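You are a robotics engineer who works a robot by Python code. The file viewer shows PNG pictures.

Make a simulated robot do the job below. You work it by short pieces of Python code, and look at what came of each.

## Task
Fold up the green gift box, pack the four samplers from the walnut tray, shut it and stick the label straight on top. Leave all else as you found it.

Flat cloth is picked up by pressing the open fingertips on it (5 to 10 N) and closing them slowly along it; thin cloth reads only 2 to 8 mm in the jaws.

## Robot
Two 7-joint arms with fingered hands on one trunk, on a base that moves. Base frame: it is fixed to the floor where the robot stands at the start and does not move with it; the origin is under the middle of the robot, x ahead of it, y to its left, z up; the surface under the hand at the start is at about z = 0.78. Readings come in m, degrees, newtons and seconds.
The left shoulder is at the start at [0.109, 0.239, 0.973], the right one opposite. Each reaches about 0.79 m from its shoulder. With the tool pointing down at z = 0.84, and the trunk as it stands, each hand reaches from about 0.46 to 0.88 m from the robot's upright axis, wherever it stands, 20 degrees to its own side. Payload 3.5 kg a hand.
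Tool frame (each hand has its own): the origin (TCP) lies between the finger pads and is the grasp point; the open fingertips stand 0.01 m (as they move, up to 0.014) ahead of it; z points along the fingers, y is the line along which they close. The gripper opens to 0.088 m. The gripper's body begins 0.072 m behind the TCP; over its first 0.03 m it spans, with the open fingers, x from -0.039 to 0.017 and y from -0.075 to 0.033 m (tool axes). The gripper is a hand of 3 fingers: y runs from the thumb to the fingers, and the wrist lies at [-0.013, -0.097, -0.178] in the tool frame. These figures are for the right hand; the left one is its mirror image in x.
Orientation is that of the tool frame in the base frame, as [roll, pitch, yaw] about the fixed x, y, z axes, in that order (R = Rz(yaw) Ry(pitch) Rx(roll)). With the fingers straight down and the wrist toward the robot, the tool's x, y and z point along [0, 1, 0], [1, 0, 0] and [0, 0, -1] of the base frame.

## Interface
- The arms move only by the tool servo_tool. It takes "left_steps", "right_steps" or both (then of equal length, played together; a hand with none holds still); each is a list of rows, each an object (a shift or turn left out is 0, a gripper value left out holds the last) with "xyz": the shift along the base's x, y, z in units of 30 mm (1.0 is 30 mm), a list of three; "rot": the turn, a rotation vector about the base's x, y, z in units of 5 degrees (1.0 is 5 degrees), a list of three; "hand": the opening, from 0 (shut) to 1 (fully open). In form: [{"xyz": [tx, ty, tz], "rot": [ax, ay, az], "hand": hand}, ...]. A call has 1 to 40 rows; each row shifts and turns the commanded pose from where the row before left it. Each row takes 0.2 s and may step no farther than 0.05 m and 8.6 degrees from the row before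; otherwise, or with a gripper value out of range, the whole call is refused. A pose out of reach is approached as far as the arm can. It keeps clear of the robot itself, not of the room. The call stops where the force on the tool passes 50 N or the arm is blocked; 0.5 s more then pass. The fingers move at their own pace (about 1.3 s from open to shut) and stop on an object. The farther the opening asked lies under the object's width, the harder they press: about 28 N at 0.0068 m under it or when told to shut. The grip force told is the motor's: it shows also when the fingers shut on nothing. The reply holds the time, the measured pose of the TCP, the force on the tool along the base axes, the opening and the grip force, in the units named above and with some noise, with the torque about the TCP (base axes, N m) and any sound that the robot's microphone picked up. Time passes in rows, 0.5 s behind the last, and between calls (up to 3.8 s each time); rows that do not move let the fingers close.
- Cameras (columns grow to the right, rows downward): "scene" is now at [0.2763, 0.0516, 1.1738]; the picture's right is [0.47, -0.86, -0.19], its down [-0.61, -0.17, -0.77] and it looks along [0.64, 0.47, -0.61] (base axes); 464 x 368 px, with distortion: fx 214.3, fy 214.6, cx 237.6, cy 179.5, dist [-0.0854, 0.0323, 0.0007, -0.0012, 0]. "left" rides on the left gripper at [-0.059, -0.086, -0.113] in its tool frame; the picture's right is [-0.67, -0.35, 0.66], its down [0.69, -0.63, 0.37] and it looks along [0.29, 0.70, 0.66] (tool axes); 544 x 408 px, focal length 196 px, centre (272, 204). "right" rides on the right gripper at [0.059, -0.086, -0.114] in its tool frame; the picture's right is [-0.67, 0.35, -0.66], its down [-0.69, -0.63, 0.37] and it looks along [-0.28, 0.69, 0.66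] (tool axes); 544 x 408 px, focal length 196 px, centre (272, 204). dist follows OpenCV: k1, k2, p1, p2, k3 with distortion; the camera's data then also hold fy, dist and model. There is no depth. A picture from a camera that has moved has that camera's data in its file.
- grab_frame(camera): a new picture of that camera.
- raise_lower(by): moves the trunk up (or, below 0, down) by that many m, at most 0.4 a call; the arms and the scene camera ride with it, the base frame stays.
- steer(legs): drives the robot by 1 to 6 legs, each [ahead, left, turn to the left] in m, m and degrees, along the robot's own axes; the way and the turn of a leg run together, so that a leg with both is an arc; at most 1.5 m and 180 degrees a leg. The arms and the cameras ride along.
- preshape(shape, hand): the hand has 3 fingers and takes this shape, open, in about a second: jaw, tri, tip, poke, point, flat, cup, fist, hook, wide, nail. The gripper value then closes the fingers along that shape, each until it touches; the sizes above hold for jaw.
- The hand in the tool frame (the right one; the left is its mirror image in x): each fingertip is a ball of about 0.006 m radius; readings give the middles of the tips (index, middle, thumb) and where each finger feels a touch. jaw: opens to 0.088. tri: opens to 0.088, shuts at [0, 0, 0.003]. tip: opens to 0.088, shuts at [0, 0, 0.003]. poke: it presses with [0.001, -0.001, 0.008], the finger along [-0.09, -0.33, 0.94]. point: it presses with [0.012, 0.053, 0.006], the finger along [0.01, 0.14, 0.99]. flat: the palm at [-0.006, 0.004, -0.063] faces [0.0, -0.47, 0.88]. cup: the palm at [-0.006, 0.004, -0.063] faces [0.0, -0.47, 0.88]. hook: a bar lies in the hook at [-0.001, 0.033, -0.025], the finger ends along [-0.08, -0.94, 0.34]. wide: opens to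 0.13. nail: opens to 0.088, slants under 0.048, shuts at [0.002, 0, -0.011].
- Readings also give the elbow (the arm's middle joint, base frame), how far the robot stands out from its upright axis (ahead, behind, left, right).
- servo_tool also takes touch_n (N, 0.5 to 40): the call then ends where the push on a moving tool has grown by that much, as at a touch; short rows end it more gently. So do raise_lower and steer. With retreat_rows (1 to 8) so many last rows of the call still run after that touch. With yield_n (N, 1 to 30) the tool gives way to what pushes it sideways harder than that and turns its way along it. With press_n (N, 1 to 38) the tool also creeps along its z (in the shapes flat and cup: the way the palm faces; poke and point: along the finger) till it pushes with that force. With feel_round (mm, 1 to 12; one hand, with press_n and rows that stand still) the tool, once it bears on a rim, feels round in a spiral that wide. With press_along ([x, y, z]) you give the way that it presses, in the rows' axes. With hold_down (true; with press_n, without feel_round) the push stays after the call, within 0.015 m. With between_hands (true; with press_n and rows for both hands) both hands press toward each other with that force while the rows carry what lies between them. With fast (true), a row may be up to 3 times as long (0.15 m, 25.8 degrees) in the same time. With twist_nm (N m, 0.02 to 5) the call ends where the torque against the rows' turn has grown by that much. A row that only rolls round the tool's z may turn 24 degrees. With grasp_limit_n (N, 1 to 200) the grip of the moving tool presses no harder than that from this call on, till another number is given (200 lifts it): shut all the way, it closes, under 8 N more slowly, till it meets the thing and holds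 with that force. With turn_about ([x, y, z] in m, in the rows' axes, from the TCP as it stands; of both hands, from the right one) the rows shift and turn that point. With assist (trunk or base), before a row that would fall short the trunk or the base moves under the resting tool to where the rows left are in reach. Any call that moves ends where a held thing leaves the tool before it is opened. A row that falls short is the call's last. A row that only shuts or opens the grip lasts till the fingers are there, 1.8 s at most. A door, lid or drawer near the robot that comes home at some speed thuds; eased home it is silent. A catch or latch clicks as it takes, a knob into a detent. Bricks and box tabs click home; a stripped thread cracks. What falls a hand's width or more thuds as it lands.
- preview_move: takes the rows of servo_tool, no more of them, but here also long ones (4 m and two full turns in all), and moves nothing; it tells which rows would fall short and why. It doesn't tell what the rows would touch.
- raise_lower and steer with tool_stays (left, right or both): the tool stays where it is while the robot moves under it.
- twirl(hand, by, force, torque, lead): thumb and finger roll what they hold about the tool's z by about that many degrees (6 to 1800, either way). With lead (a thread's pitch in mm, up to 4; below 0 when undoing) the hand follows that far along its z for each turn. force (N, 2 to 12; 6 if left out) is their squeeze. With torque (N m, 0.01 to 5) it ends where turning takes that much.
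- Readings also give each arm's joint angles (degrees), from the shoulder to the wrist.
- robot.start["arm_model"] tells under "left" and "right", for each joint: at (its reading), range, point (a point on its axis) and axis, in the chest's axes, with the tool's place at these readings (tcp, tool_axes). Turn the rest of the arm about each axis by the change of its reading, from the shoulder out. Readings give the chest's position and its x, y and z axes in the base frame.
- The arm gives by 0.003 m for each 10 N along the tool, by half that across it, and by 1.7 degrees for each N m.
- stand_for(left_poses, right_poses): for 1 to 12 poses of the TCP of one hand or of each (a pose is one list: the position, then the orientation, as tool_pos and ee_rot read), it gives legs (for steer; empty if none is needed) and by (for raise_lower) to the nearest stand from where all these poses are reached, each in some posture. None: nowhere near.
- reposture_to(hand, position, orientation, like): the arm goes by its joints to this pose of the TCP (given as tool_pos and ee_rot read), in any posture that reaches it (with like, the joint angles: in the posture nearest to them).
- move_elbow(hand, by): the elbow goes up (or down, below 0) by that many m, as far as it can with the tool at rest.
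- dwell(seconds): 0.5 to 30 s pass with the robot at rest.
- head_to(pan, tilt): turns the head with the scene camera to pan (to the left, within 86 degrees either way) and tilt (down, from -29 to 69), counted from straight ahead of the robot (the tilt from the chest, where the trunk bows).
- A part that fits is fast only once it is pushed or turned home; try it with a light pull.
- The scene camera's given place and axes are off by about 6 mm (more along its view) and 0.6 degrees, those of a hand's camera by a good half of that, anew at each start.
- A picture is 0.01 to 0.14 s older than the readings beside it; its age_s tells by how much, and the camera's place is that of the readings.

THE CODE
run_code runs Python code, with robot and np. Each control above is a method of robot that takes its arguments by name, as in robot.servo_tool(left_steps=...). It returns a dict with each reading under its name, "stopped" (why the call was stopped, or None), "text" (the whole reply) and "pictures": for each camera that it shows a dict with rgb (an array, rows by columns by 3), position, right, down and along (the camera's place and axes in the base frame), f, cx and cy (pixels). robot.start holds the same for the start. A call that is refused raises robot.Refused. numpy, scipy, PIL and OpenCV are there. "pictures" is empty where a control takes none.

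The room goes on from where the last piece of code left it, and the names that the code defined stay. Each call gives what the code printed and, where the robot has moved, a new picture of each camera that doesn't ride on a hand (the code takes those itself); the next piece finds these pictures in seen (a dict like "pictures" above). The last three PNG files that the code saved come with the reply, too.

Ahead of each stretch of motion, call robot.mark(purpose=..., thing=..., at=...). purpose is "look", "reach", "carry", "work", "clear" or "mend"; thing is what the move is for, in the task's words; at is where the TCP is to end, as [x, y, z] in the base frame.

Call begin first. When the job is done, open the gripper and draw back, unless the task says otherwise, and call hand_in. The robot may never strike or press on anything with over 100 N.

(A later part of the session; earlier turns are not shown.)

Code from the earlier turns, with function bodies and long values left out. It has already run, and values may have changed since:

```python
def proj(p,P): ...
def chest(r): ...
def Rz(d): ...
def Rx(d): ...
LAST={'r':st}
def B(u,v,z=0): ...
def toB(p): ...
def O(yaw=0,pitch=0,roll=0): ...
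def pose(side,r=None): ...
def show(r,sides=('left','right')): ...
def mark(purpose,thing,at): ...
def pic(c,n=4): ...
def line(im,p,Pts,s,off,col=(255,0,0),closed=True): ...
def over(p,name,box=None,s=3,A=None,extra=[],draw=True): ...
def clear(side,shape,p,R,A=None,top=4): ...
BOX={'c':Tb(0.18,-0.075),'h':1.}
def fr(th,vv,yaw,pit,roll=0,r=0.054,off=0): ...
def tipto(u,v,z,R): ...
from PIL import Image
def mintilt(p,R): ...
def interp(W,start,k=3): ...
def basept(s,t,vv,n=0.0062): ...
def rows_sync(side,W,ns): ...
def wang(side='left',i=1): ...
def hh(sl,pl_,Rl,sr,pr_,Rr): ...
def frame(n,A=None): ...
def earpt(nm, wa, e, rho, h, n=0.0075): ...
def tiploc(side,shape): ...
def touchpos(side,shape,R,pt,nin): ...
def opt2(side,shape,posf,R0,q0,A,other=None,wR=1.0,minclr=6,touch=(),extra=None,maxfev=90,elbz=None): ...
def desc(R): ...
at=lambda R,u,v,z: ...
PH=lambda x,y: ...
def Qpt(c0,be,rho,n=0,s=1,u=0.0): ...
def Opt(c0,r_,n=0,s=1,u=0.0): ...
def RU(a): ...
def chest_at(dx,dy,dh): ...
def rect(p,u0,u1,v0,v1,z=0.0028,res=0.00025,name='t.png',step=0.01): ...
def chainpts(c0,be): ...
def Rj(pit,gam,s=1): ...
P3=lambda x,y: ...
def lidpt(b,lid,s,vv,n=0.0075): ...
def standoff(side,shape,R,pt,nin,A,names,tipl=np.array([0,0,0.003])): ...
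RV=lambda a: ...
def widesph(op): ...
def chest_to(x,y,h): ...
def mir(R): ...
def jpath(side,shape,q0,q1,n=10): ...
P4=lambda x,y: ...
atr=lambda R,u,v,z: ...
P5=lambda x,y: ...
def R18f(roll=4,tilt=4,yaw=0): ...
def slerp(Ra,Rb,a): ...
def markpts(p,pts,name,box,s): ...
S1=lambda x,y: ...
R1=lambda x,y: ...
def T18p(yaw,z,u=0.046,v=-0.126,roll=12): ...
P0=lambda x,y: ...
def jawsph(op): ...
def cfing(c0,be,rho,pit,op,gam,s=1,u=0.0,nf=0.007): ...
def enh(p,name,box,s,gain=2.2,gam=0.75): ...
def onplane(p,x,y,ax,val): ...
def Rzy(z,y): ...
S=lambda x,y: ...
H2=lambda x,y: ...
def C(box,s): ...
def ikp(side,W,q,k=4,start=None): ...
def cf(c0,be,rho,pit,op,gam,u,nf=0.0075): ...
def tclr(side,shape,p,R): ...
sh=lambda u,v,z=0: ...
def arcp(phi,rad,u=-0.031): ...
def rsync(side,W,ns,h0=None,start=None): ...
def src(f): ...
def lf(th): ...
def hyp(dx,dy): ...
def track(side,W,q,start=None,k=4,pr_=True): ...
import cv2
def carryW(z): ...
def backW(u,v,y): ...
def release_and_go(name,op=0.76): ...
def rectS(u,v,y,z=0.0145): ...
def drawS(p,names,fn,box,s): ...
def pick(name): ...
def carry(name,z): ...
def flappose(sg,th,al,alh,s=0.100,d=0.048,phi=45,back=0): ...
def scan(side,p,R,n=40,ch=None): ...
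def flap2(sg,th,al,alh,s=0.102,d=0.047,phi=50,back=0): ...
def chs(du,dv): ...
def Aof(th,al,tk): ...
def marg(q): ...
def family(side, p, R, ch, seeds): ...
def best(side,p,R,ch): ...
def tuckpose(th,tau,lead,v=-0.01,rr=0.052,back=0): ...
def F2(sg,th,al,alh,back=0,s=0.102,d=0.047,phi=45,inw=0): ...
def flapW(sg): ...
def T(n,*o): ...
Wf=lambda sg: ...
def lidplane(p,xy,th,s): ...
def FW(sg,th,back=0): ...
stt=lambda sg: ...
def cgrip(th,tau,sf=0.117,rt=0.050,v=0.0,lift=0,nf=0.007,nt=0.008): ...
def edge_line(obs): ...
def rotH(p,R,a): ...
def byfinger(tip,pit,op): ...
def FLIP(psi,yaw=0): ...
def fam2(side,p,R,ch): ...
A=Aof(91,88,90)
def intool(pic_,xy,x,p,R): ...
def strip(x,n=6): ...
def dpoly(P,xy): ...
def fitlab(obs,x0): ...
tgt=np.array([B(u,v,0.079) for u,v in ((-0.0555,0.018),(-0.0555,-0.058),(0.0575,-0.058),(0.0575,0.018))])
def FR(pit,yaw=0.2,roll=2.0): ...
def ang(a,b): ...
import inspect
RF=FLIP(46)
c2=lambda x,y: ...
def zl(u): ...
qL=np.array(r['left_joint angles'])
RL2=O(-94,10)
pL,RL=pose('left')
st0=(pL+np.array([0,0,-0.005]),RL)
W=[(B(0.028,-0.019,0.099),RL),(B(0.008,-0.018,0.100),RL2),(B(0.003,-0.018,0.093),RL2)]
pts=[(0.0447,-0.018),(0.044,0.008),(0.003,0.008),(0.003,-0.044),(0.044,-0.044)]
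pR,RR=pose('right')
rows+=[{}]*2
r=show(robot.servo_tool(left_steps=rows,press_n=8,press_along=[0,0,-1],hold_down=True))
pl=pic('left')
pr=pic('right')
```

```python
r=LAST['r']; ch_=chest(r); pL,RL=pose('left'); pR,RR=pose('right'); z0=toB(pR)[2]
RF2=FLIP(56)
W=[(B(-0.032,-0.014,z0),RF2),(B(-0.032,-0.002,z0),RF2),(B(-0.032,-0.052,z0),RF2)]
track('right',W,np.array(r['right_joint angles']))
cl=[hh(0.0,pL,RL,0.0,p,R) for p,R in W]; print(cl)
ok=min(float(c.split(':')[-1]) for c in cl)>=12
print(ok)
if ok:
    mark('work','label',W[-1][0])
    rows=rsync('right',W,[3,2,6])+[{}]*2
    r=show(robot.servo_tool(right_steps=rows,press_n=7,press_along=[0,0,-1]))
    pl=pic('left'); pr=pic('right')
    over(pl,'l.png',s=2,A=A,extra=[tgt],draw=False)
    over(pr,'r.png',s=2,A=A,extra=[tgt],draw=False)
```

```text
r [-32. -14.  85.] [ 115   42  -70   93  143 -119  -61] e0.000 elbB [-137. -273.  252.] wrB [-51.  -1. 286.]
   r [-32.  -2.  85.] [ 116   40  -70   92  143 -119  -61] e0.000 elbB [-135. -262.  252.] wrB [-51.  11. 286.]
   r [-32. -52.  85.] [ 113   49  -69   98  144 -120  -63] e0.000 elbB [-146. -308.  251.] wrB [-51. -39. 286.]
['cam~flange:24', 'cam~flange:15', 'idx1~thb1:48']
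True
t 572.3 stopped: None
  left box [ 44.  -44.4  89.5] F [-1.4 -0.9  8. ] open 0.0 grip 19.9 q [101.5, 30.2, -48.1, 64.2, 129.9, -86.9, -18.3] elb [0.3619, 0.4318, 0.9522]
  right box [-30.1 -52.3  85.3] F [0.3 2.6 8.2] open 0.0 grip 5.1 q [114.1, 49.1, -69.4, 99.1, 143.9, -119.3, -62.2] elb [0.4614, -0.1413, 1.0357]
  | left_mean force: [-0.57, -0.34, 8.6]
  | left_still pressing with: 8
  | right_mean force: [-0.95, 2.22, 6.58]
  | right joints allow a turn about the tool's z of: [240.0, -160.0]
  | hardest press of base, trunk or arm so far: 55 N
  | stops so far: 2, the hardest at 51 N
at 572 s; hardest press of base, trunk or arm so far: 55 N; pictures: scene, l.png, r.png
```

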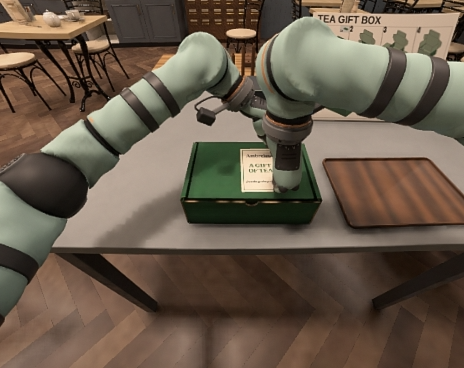

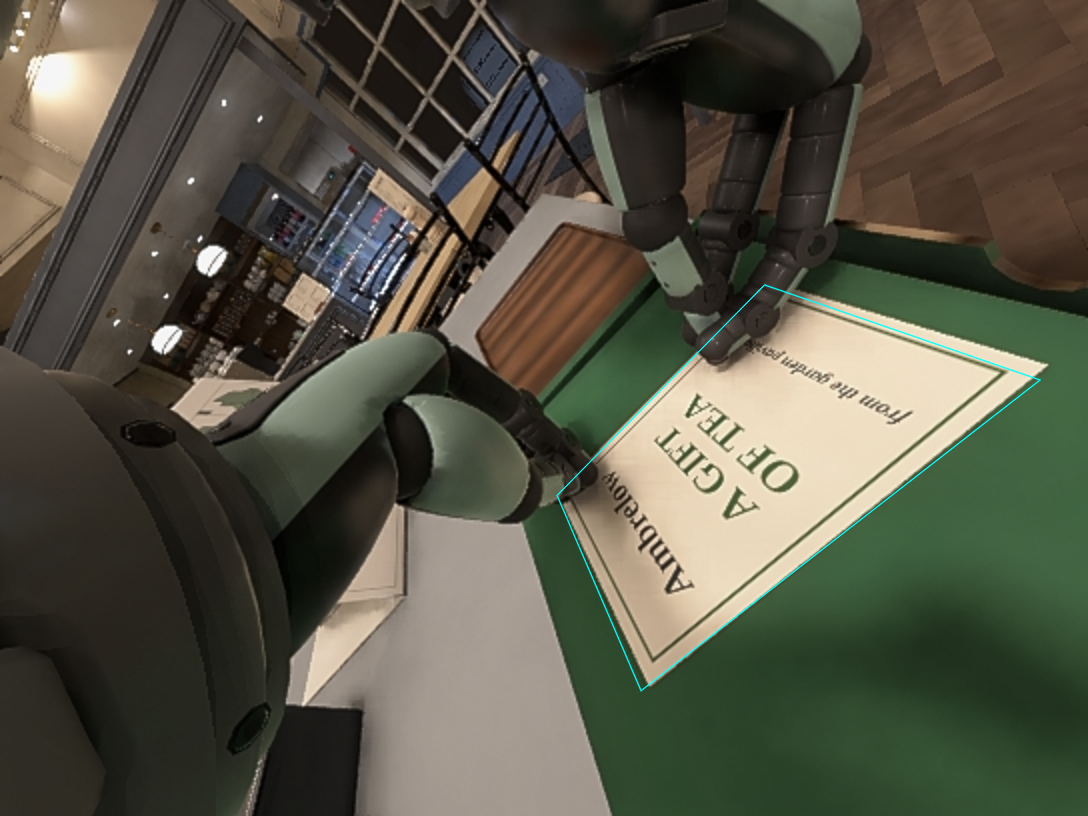

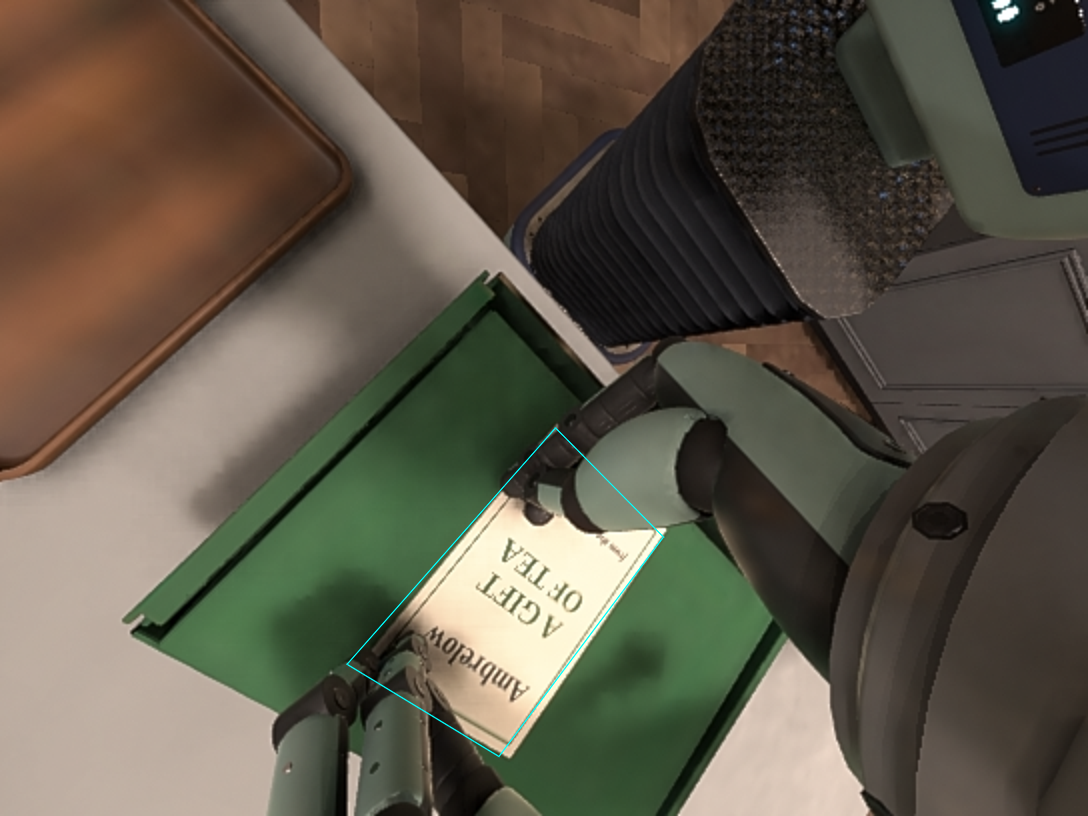

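```python
r=LAST['r']; ch_=chest(r); pL,RL=pose('left'); pR,RR=pose('right')
WL=[(B(0.044,-0.040,0.115),RL,0.0),(B(0.030,0.03,0.170),O(-85,10),0.5),(B(-0.02,0.17,0.205),O(-60,10),1.0)]
WR=[(B(-0.032,-0.055,0.112),RR,0.0),(B(-0.050,-0.11,0.165),FLIP(50,5),0.5),(B(-0.075,-0.21,0.205),FLIP(45,15),1.0)]
track('left',[w[:2] for w in WL],np.array(r['left_joint angles']))
track('right',[w[:2] for w in WR],np.array(r['right_joint angles']))
for a,b in zip(WL,WR): print(hh(a[2],a[0],a[1],b[2],b[0],b[1]),'|',clear('left',a[2],a[0],a[1],A,2),'|',clear('right',b[2],b[0],b[1],A,2))
rl=rsync('left',WL,[2,4,5],h0=0); rr=rsync('right',WR,[2,4,5],h0=0)
pv=robot.preview_move(left_steps=rl,right_steps=rr); print(pv['text'])
```

```text
l [ 44. -40. 115.] [104  31 -48  63 132 -89 -17] e0.000 elbB [-133.  273.  186.] wrB [ 65.  84. 274.]
   l [ 30.  30. 170.] [104  46 -46  78 134 -88  -4] e0.000 elbB [-148.  347.  210.] wrB [ 32. 157. 328.]
   l [-20. 170. 205.] [ 96  78 -41 106 131 -80  17] e0.000 elbB [-245.  479.  239.] wrB [-72. 286. 363.]
   r [-32. -55. 112.] [ 117   50  -70   97  148 -122  -62] e0.000 elbB [-148. -309.  271.] wrB [-52. -42. 314.]
   r [ -50. -110.  165.] [ 120   63  -66  108  153 -125  -65] e0.000 elbB [-182. -365.  297.] wrB [ -91. -101.  364.]
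   r [ -75. -210.  205.] [ 116   84  -56  117  159 -129  -83] e0.000 elbB [-260. -450.  298.] wrB [-134. -213.  399.]
idx1~thb1:48 | thbTIP-lid:26 midTIP-lid:28 | midTIP-lid:23 idxTIP-lid:23
idx1~thbTIP:106 | thbTIP-lid:78 thb0-lid:84 | idxTIP-ir:58 idxTIP-or:58
idx1~thbTIP:314 | idxTIP-ol:124 midTIP-ol:124 | midTIP-or:122 midTIP-f:125
every row is in reach
left fingertips at the last pose, as now bent (base frame): [[0.491, 0.351, 0.98], [0.502, 0.358, 0.98], [0.497, 0.354, 0.981]]
right fingertips at the last pose, as now bent (base frame): [[0.517, -0.034, 0.983], [0.511, -0.021, 0.987], [0.511, -0.03, 0.981]]
at 572 s; hardest press of base, trunk or arm so far: 55 N; pictures: scene
```

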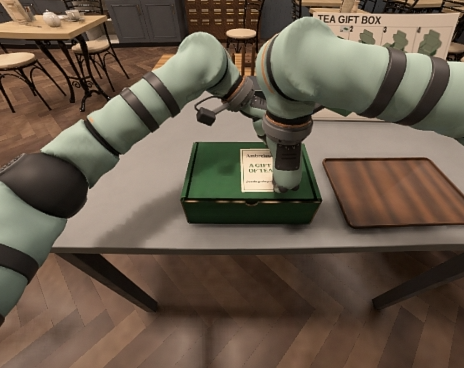

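```python
WR=[(B(-0.032,-0.055,0.112),RR,0.0),(B(-0.050,-0.11,0.165),FLIP(48,0),0.5),(B(-0.075,-0.21,0.205),FLIP(40,0),1.0)]
track('right',[w[:2] for w in WR],np.array(r['right_joint angles']))
rl=rsync('left',WL,[3,4,5],h0=0); rr=rsync('right',WR,[3,4,5],h0=0)
mark('clear','gift box',WR[-1][0])
r=show(robot.servo_tool(left_steps=rl,right_steps=rr))
ps=pic('scene',8); pl=pic('left'); pr=pic('right')
over(ps,'s.png',box=(150,110,360,250),s=5,A=A,extra=[],draw=False)
over(pl,'l.png',s=2,A=A,extra=[tgt],draw=False)
over(pr,'r.png',s=2,A=A,extra=[tgt],draw=False)
```

```text
r [-32. -55. 112.] [ 117   50  -70   97  148 -122  -62] e0.000 elbB [-148. -309.  271.] wrB [-52. -42. 314.]
   r [ -50. -110.  165.] [ 121   63  -67  109  150 -123  -61] e0.000 elbB [-183. -364.  300.] wrB [-97. -97. 362.]
   r [ -75. -210.  205.] [ 120   84  -60  121  153 -125  -68] e0.000 elbB [-261. -447.  306.] wrB [-149. -197.  394.]
t 575.8 stopped: None
  left box [-17.9 169.9 201.9] F [-0.2  0.5 -0.8] open 0.0845 grip 0.1 q [95.3, 77.2, -39.2, 106.1, 131.0, -80.7, 18.5] elb [0.2178, 0.6145, 1.0163]
  right box [ -76.  -211.3  203.6] F [ 0.3 -0.5 -0.1] open 0.0824 grip 0.0 q [120.1, 85.2, -60.1, 121.7, 153.4, -124.8, -68.1] elb [0.3715, -0.3034, 1.0883]
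  | left joints allow a turn about the tool's z of: [50.0, -150.0]
  | right joints allow a turn about the tool's z of: [110.0, -100.0]
  | hardest press of base, trunk or arm so far: 55 N
  | stops so far: 2, the hardest at 51 N
at 576 s; hardest press of base, trunk or arm so far: 55 N; pictures: scene, s.png, l.png, r.png
```

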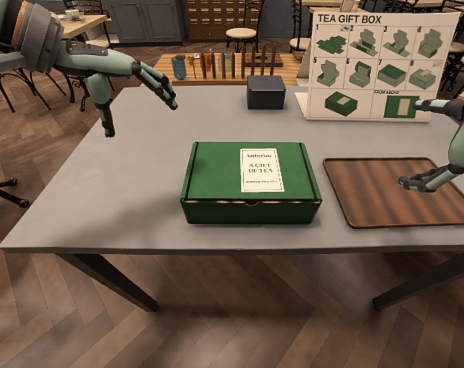

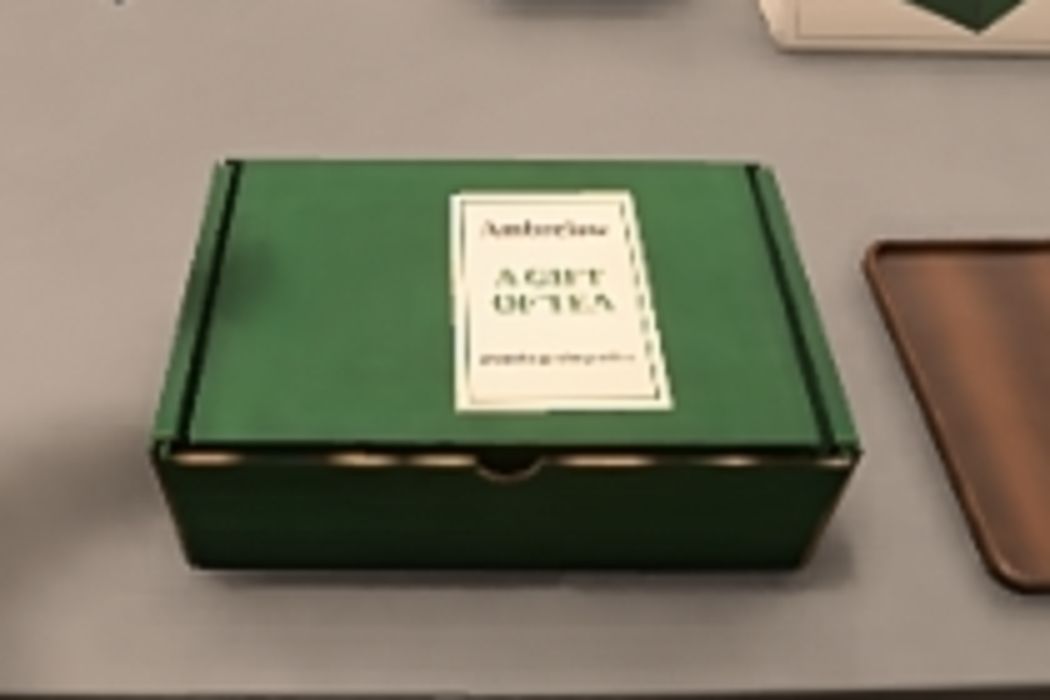

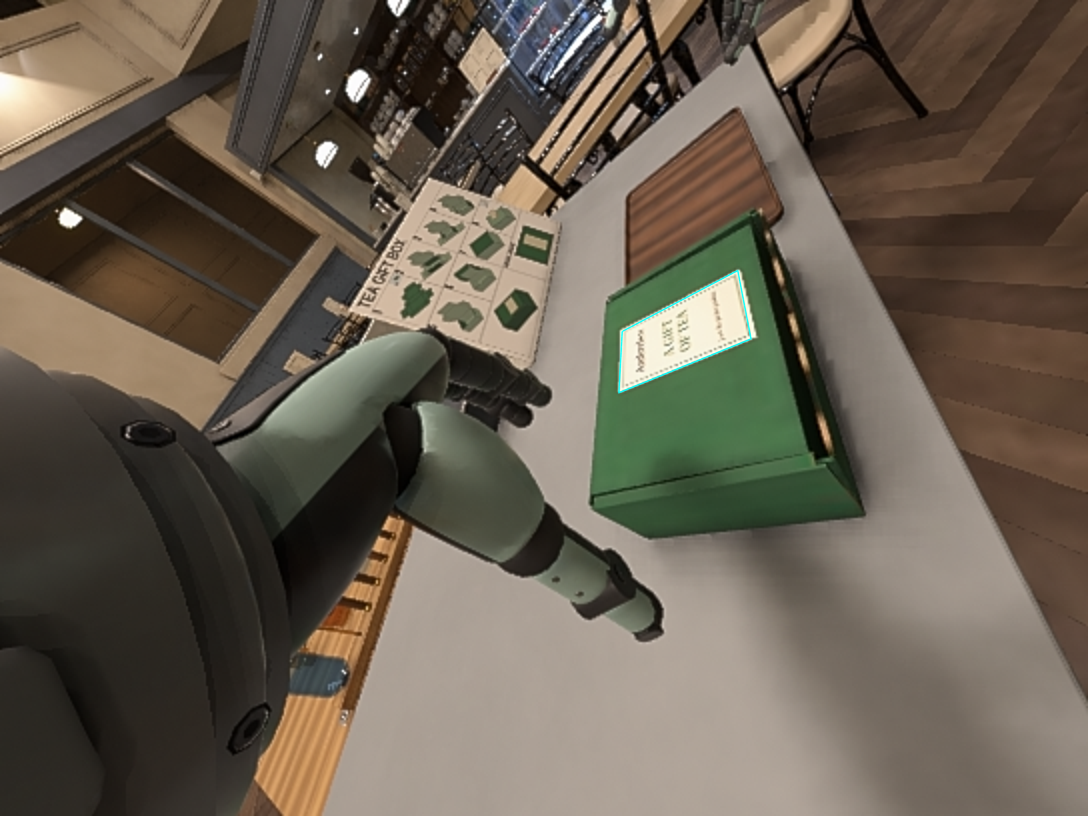

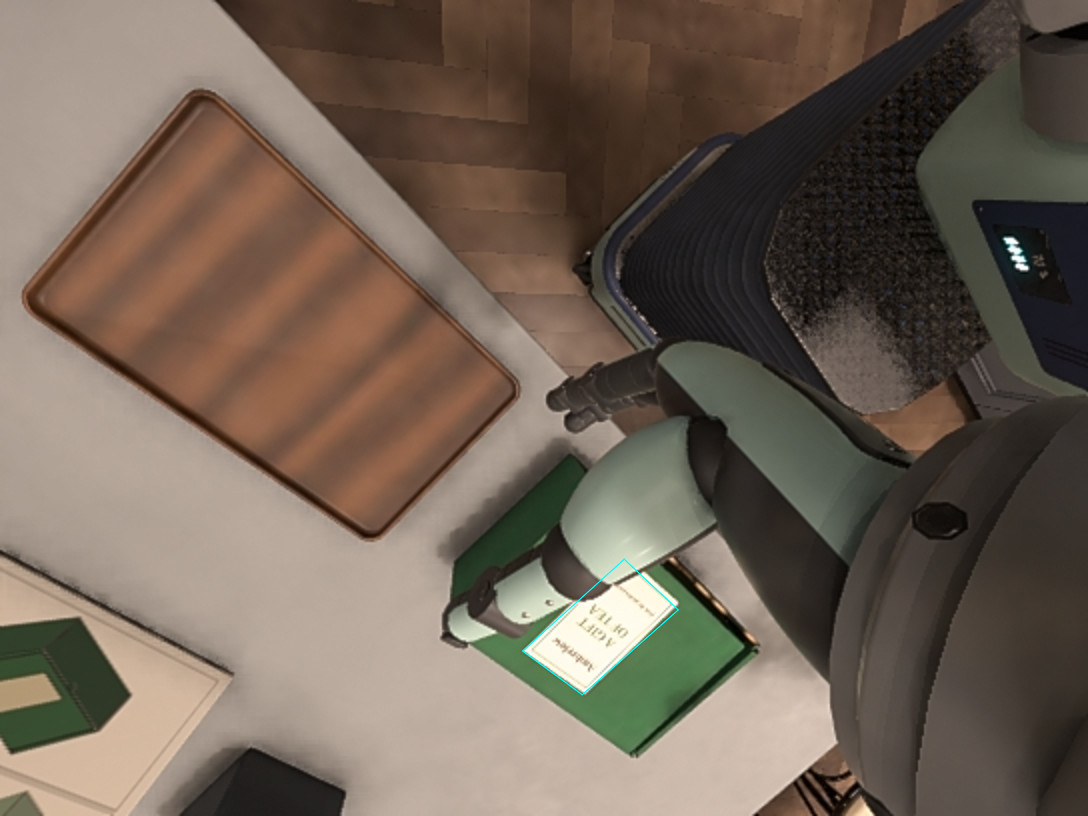

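```python
pl0,ps0=pl,ps
r=show(robot.dwell(seconds=4))
ps=pic('scene',8); pl=pic('left',8); pr=pic('right',8)
def rect(p,name,k=4):
    us=np.arange(0.11,-0.11,-0.001/k*1.0); vs=np.arange(0.14,-0.14,-0.001/k*1.0)
    UU,VV=np.meshgrid(us,vs,indexing='ij'); ZZ=0.0775+(UU+0.0735)/0.149*0.003
    P=np.stack([UU,VV,ZZ],-1).reshape(-1,3)@Rz(BOX['h']).T+BOX['c']
    xy=np.array(proj(p,P)).reshape(len(us),len(vs),2).astype(np.float32)
    im=cv2.remap(p['rgb'],xy[...,0],xy[...,1],cv2.INTER_CUBIC); Image.fromarray(im).save(name); return im
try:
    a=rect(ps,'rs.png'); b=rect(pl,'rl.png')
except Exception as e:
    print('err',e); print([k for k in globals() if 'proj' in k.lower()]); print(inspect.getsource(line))
d=np.abs(pl['rgb'].astype(float)-pl0['rgb'].astype(float)).mean(2)[100:270,290:435]; print('change left',d.mean(),np.percentile(d,99.5))
enh(pl,'card.png',(225,100,295,175),12,1.2,0.9)
```

```text
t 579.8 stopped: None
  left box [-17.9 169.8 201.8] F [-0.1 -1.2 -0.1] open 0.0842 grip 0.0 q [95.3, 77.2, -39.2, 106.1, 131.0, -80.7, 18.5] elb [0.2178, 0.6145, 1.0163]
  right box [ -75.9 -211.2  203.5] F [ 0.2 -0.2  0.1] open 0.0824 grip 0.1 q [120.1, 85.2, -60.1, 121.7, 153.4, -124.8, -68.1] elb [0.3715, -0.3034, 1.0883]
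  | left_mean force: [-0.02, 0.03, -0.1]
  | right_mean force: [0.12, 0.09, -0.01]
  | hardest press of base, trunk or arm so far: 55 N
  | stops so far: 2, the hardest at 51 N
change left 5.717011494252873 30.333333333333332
at 580 s; hardest press of base, trunk or arm so far: 55 N; pictures: scene, rs.png, rl.png, card.png
```

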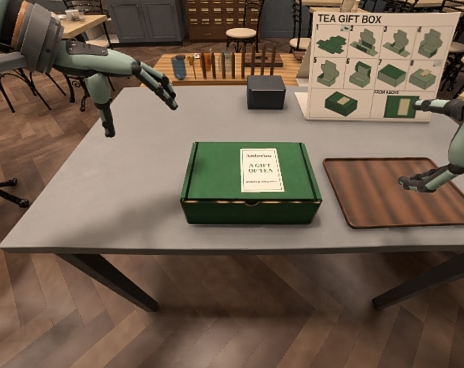

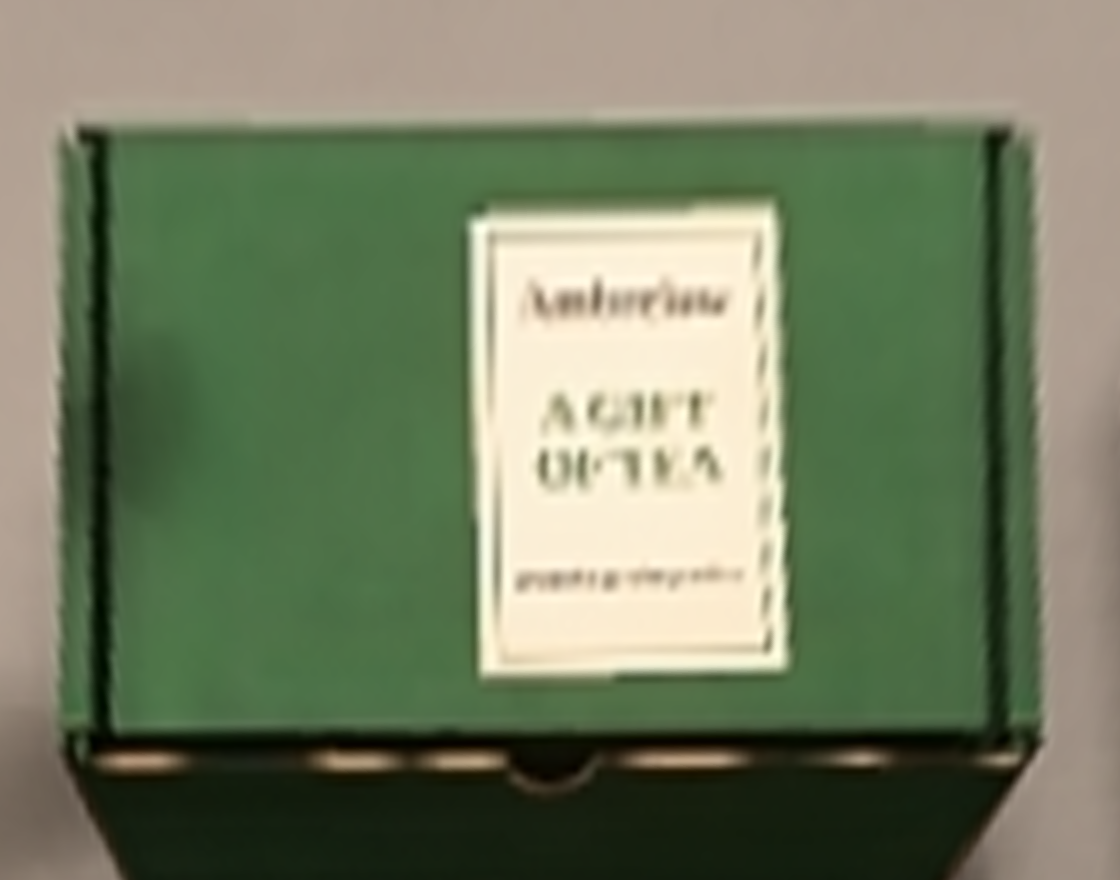

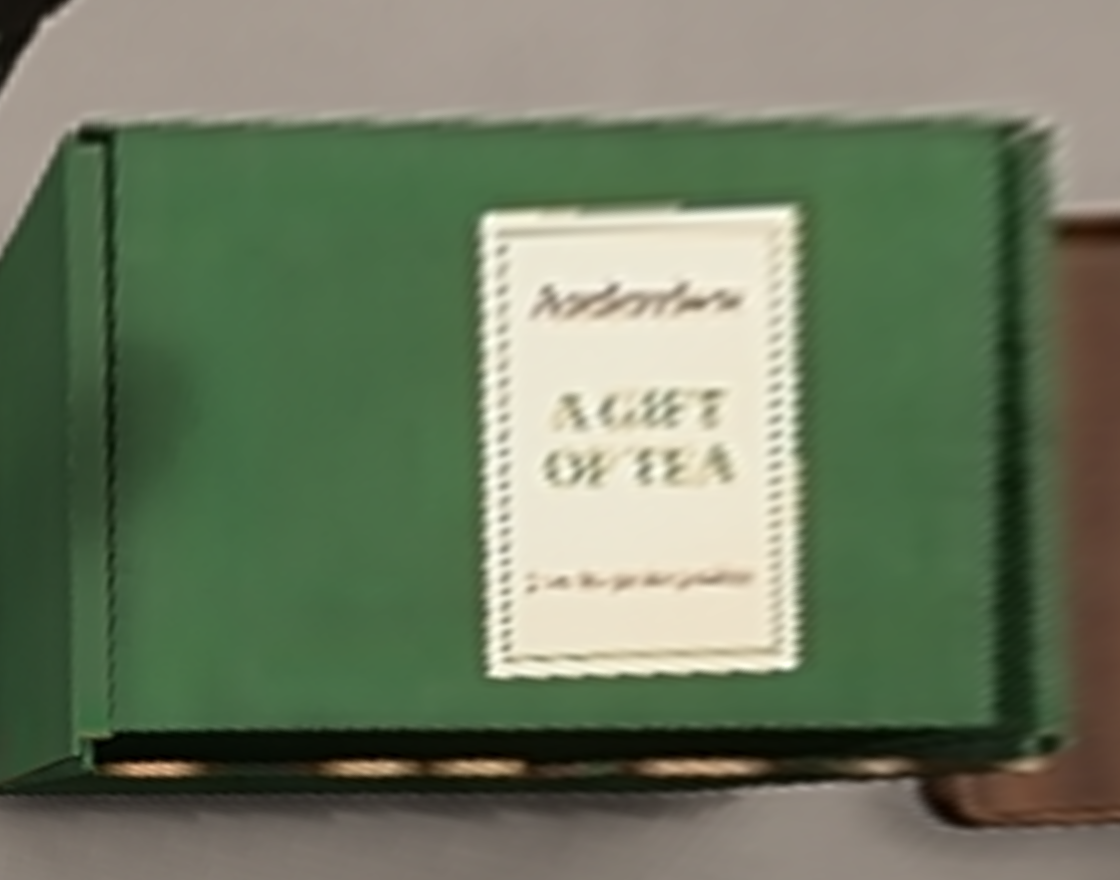

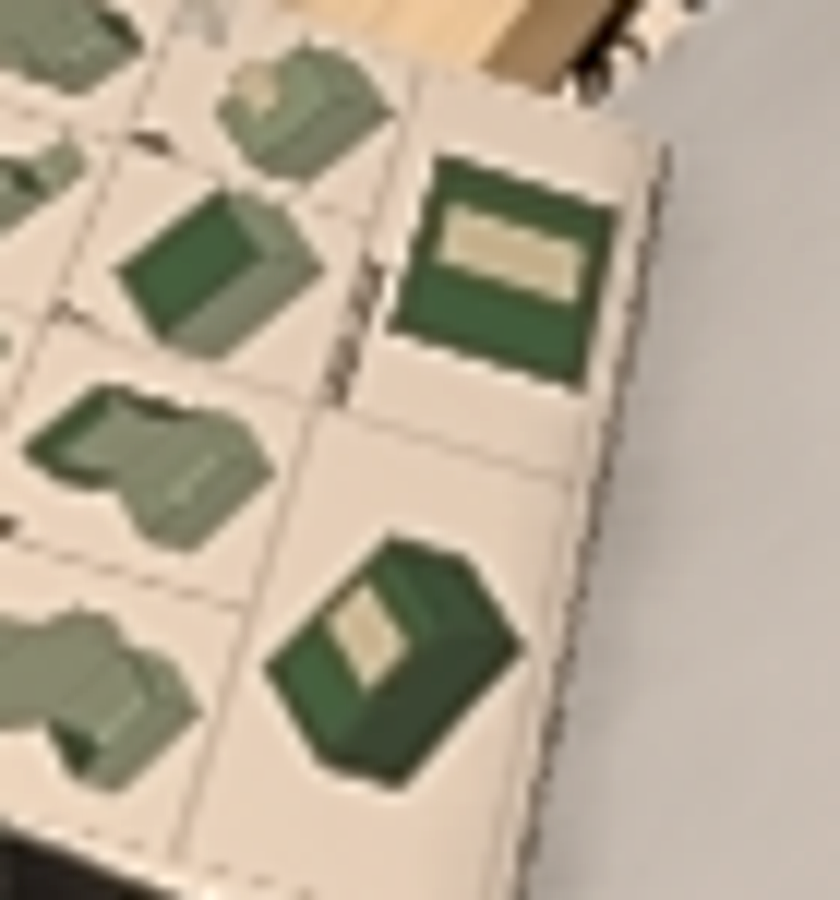

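Request:
hand_in()

```text
Handed in.
```

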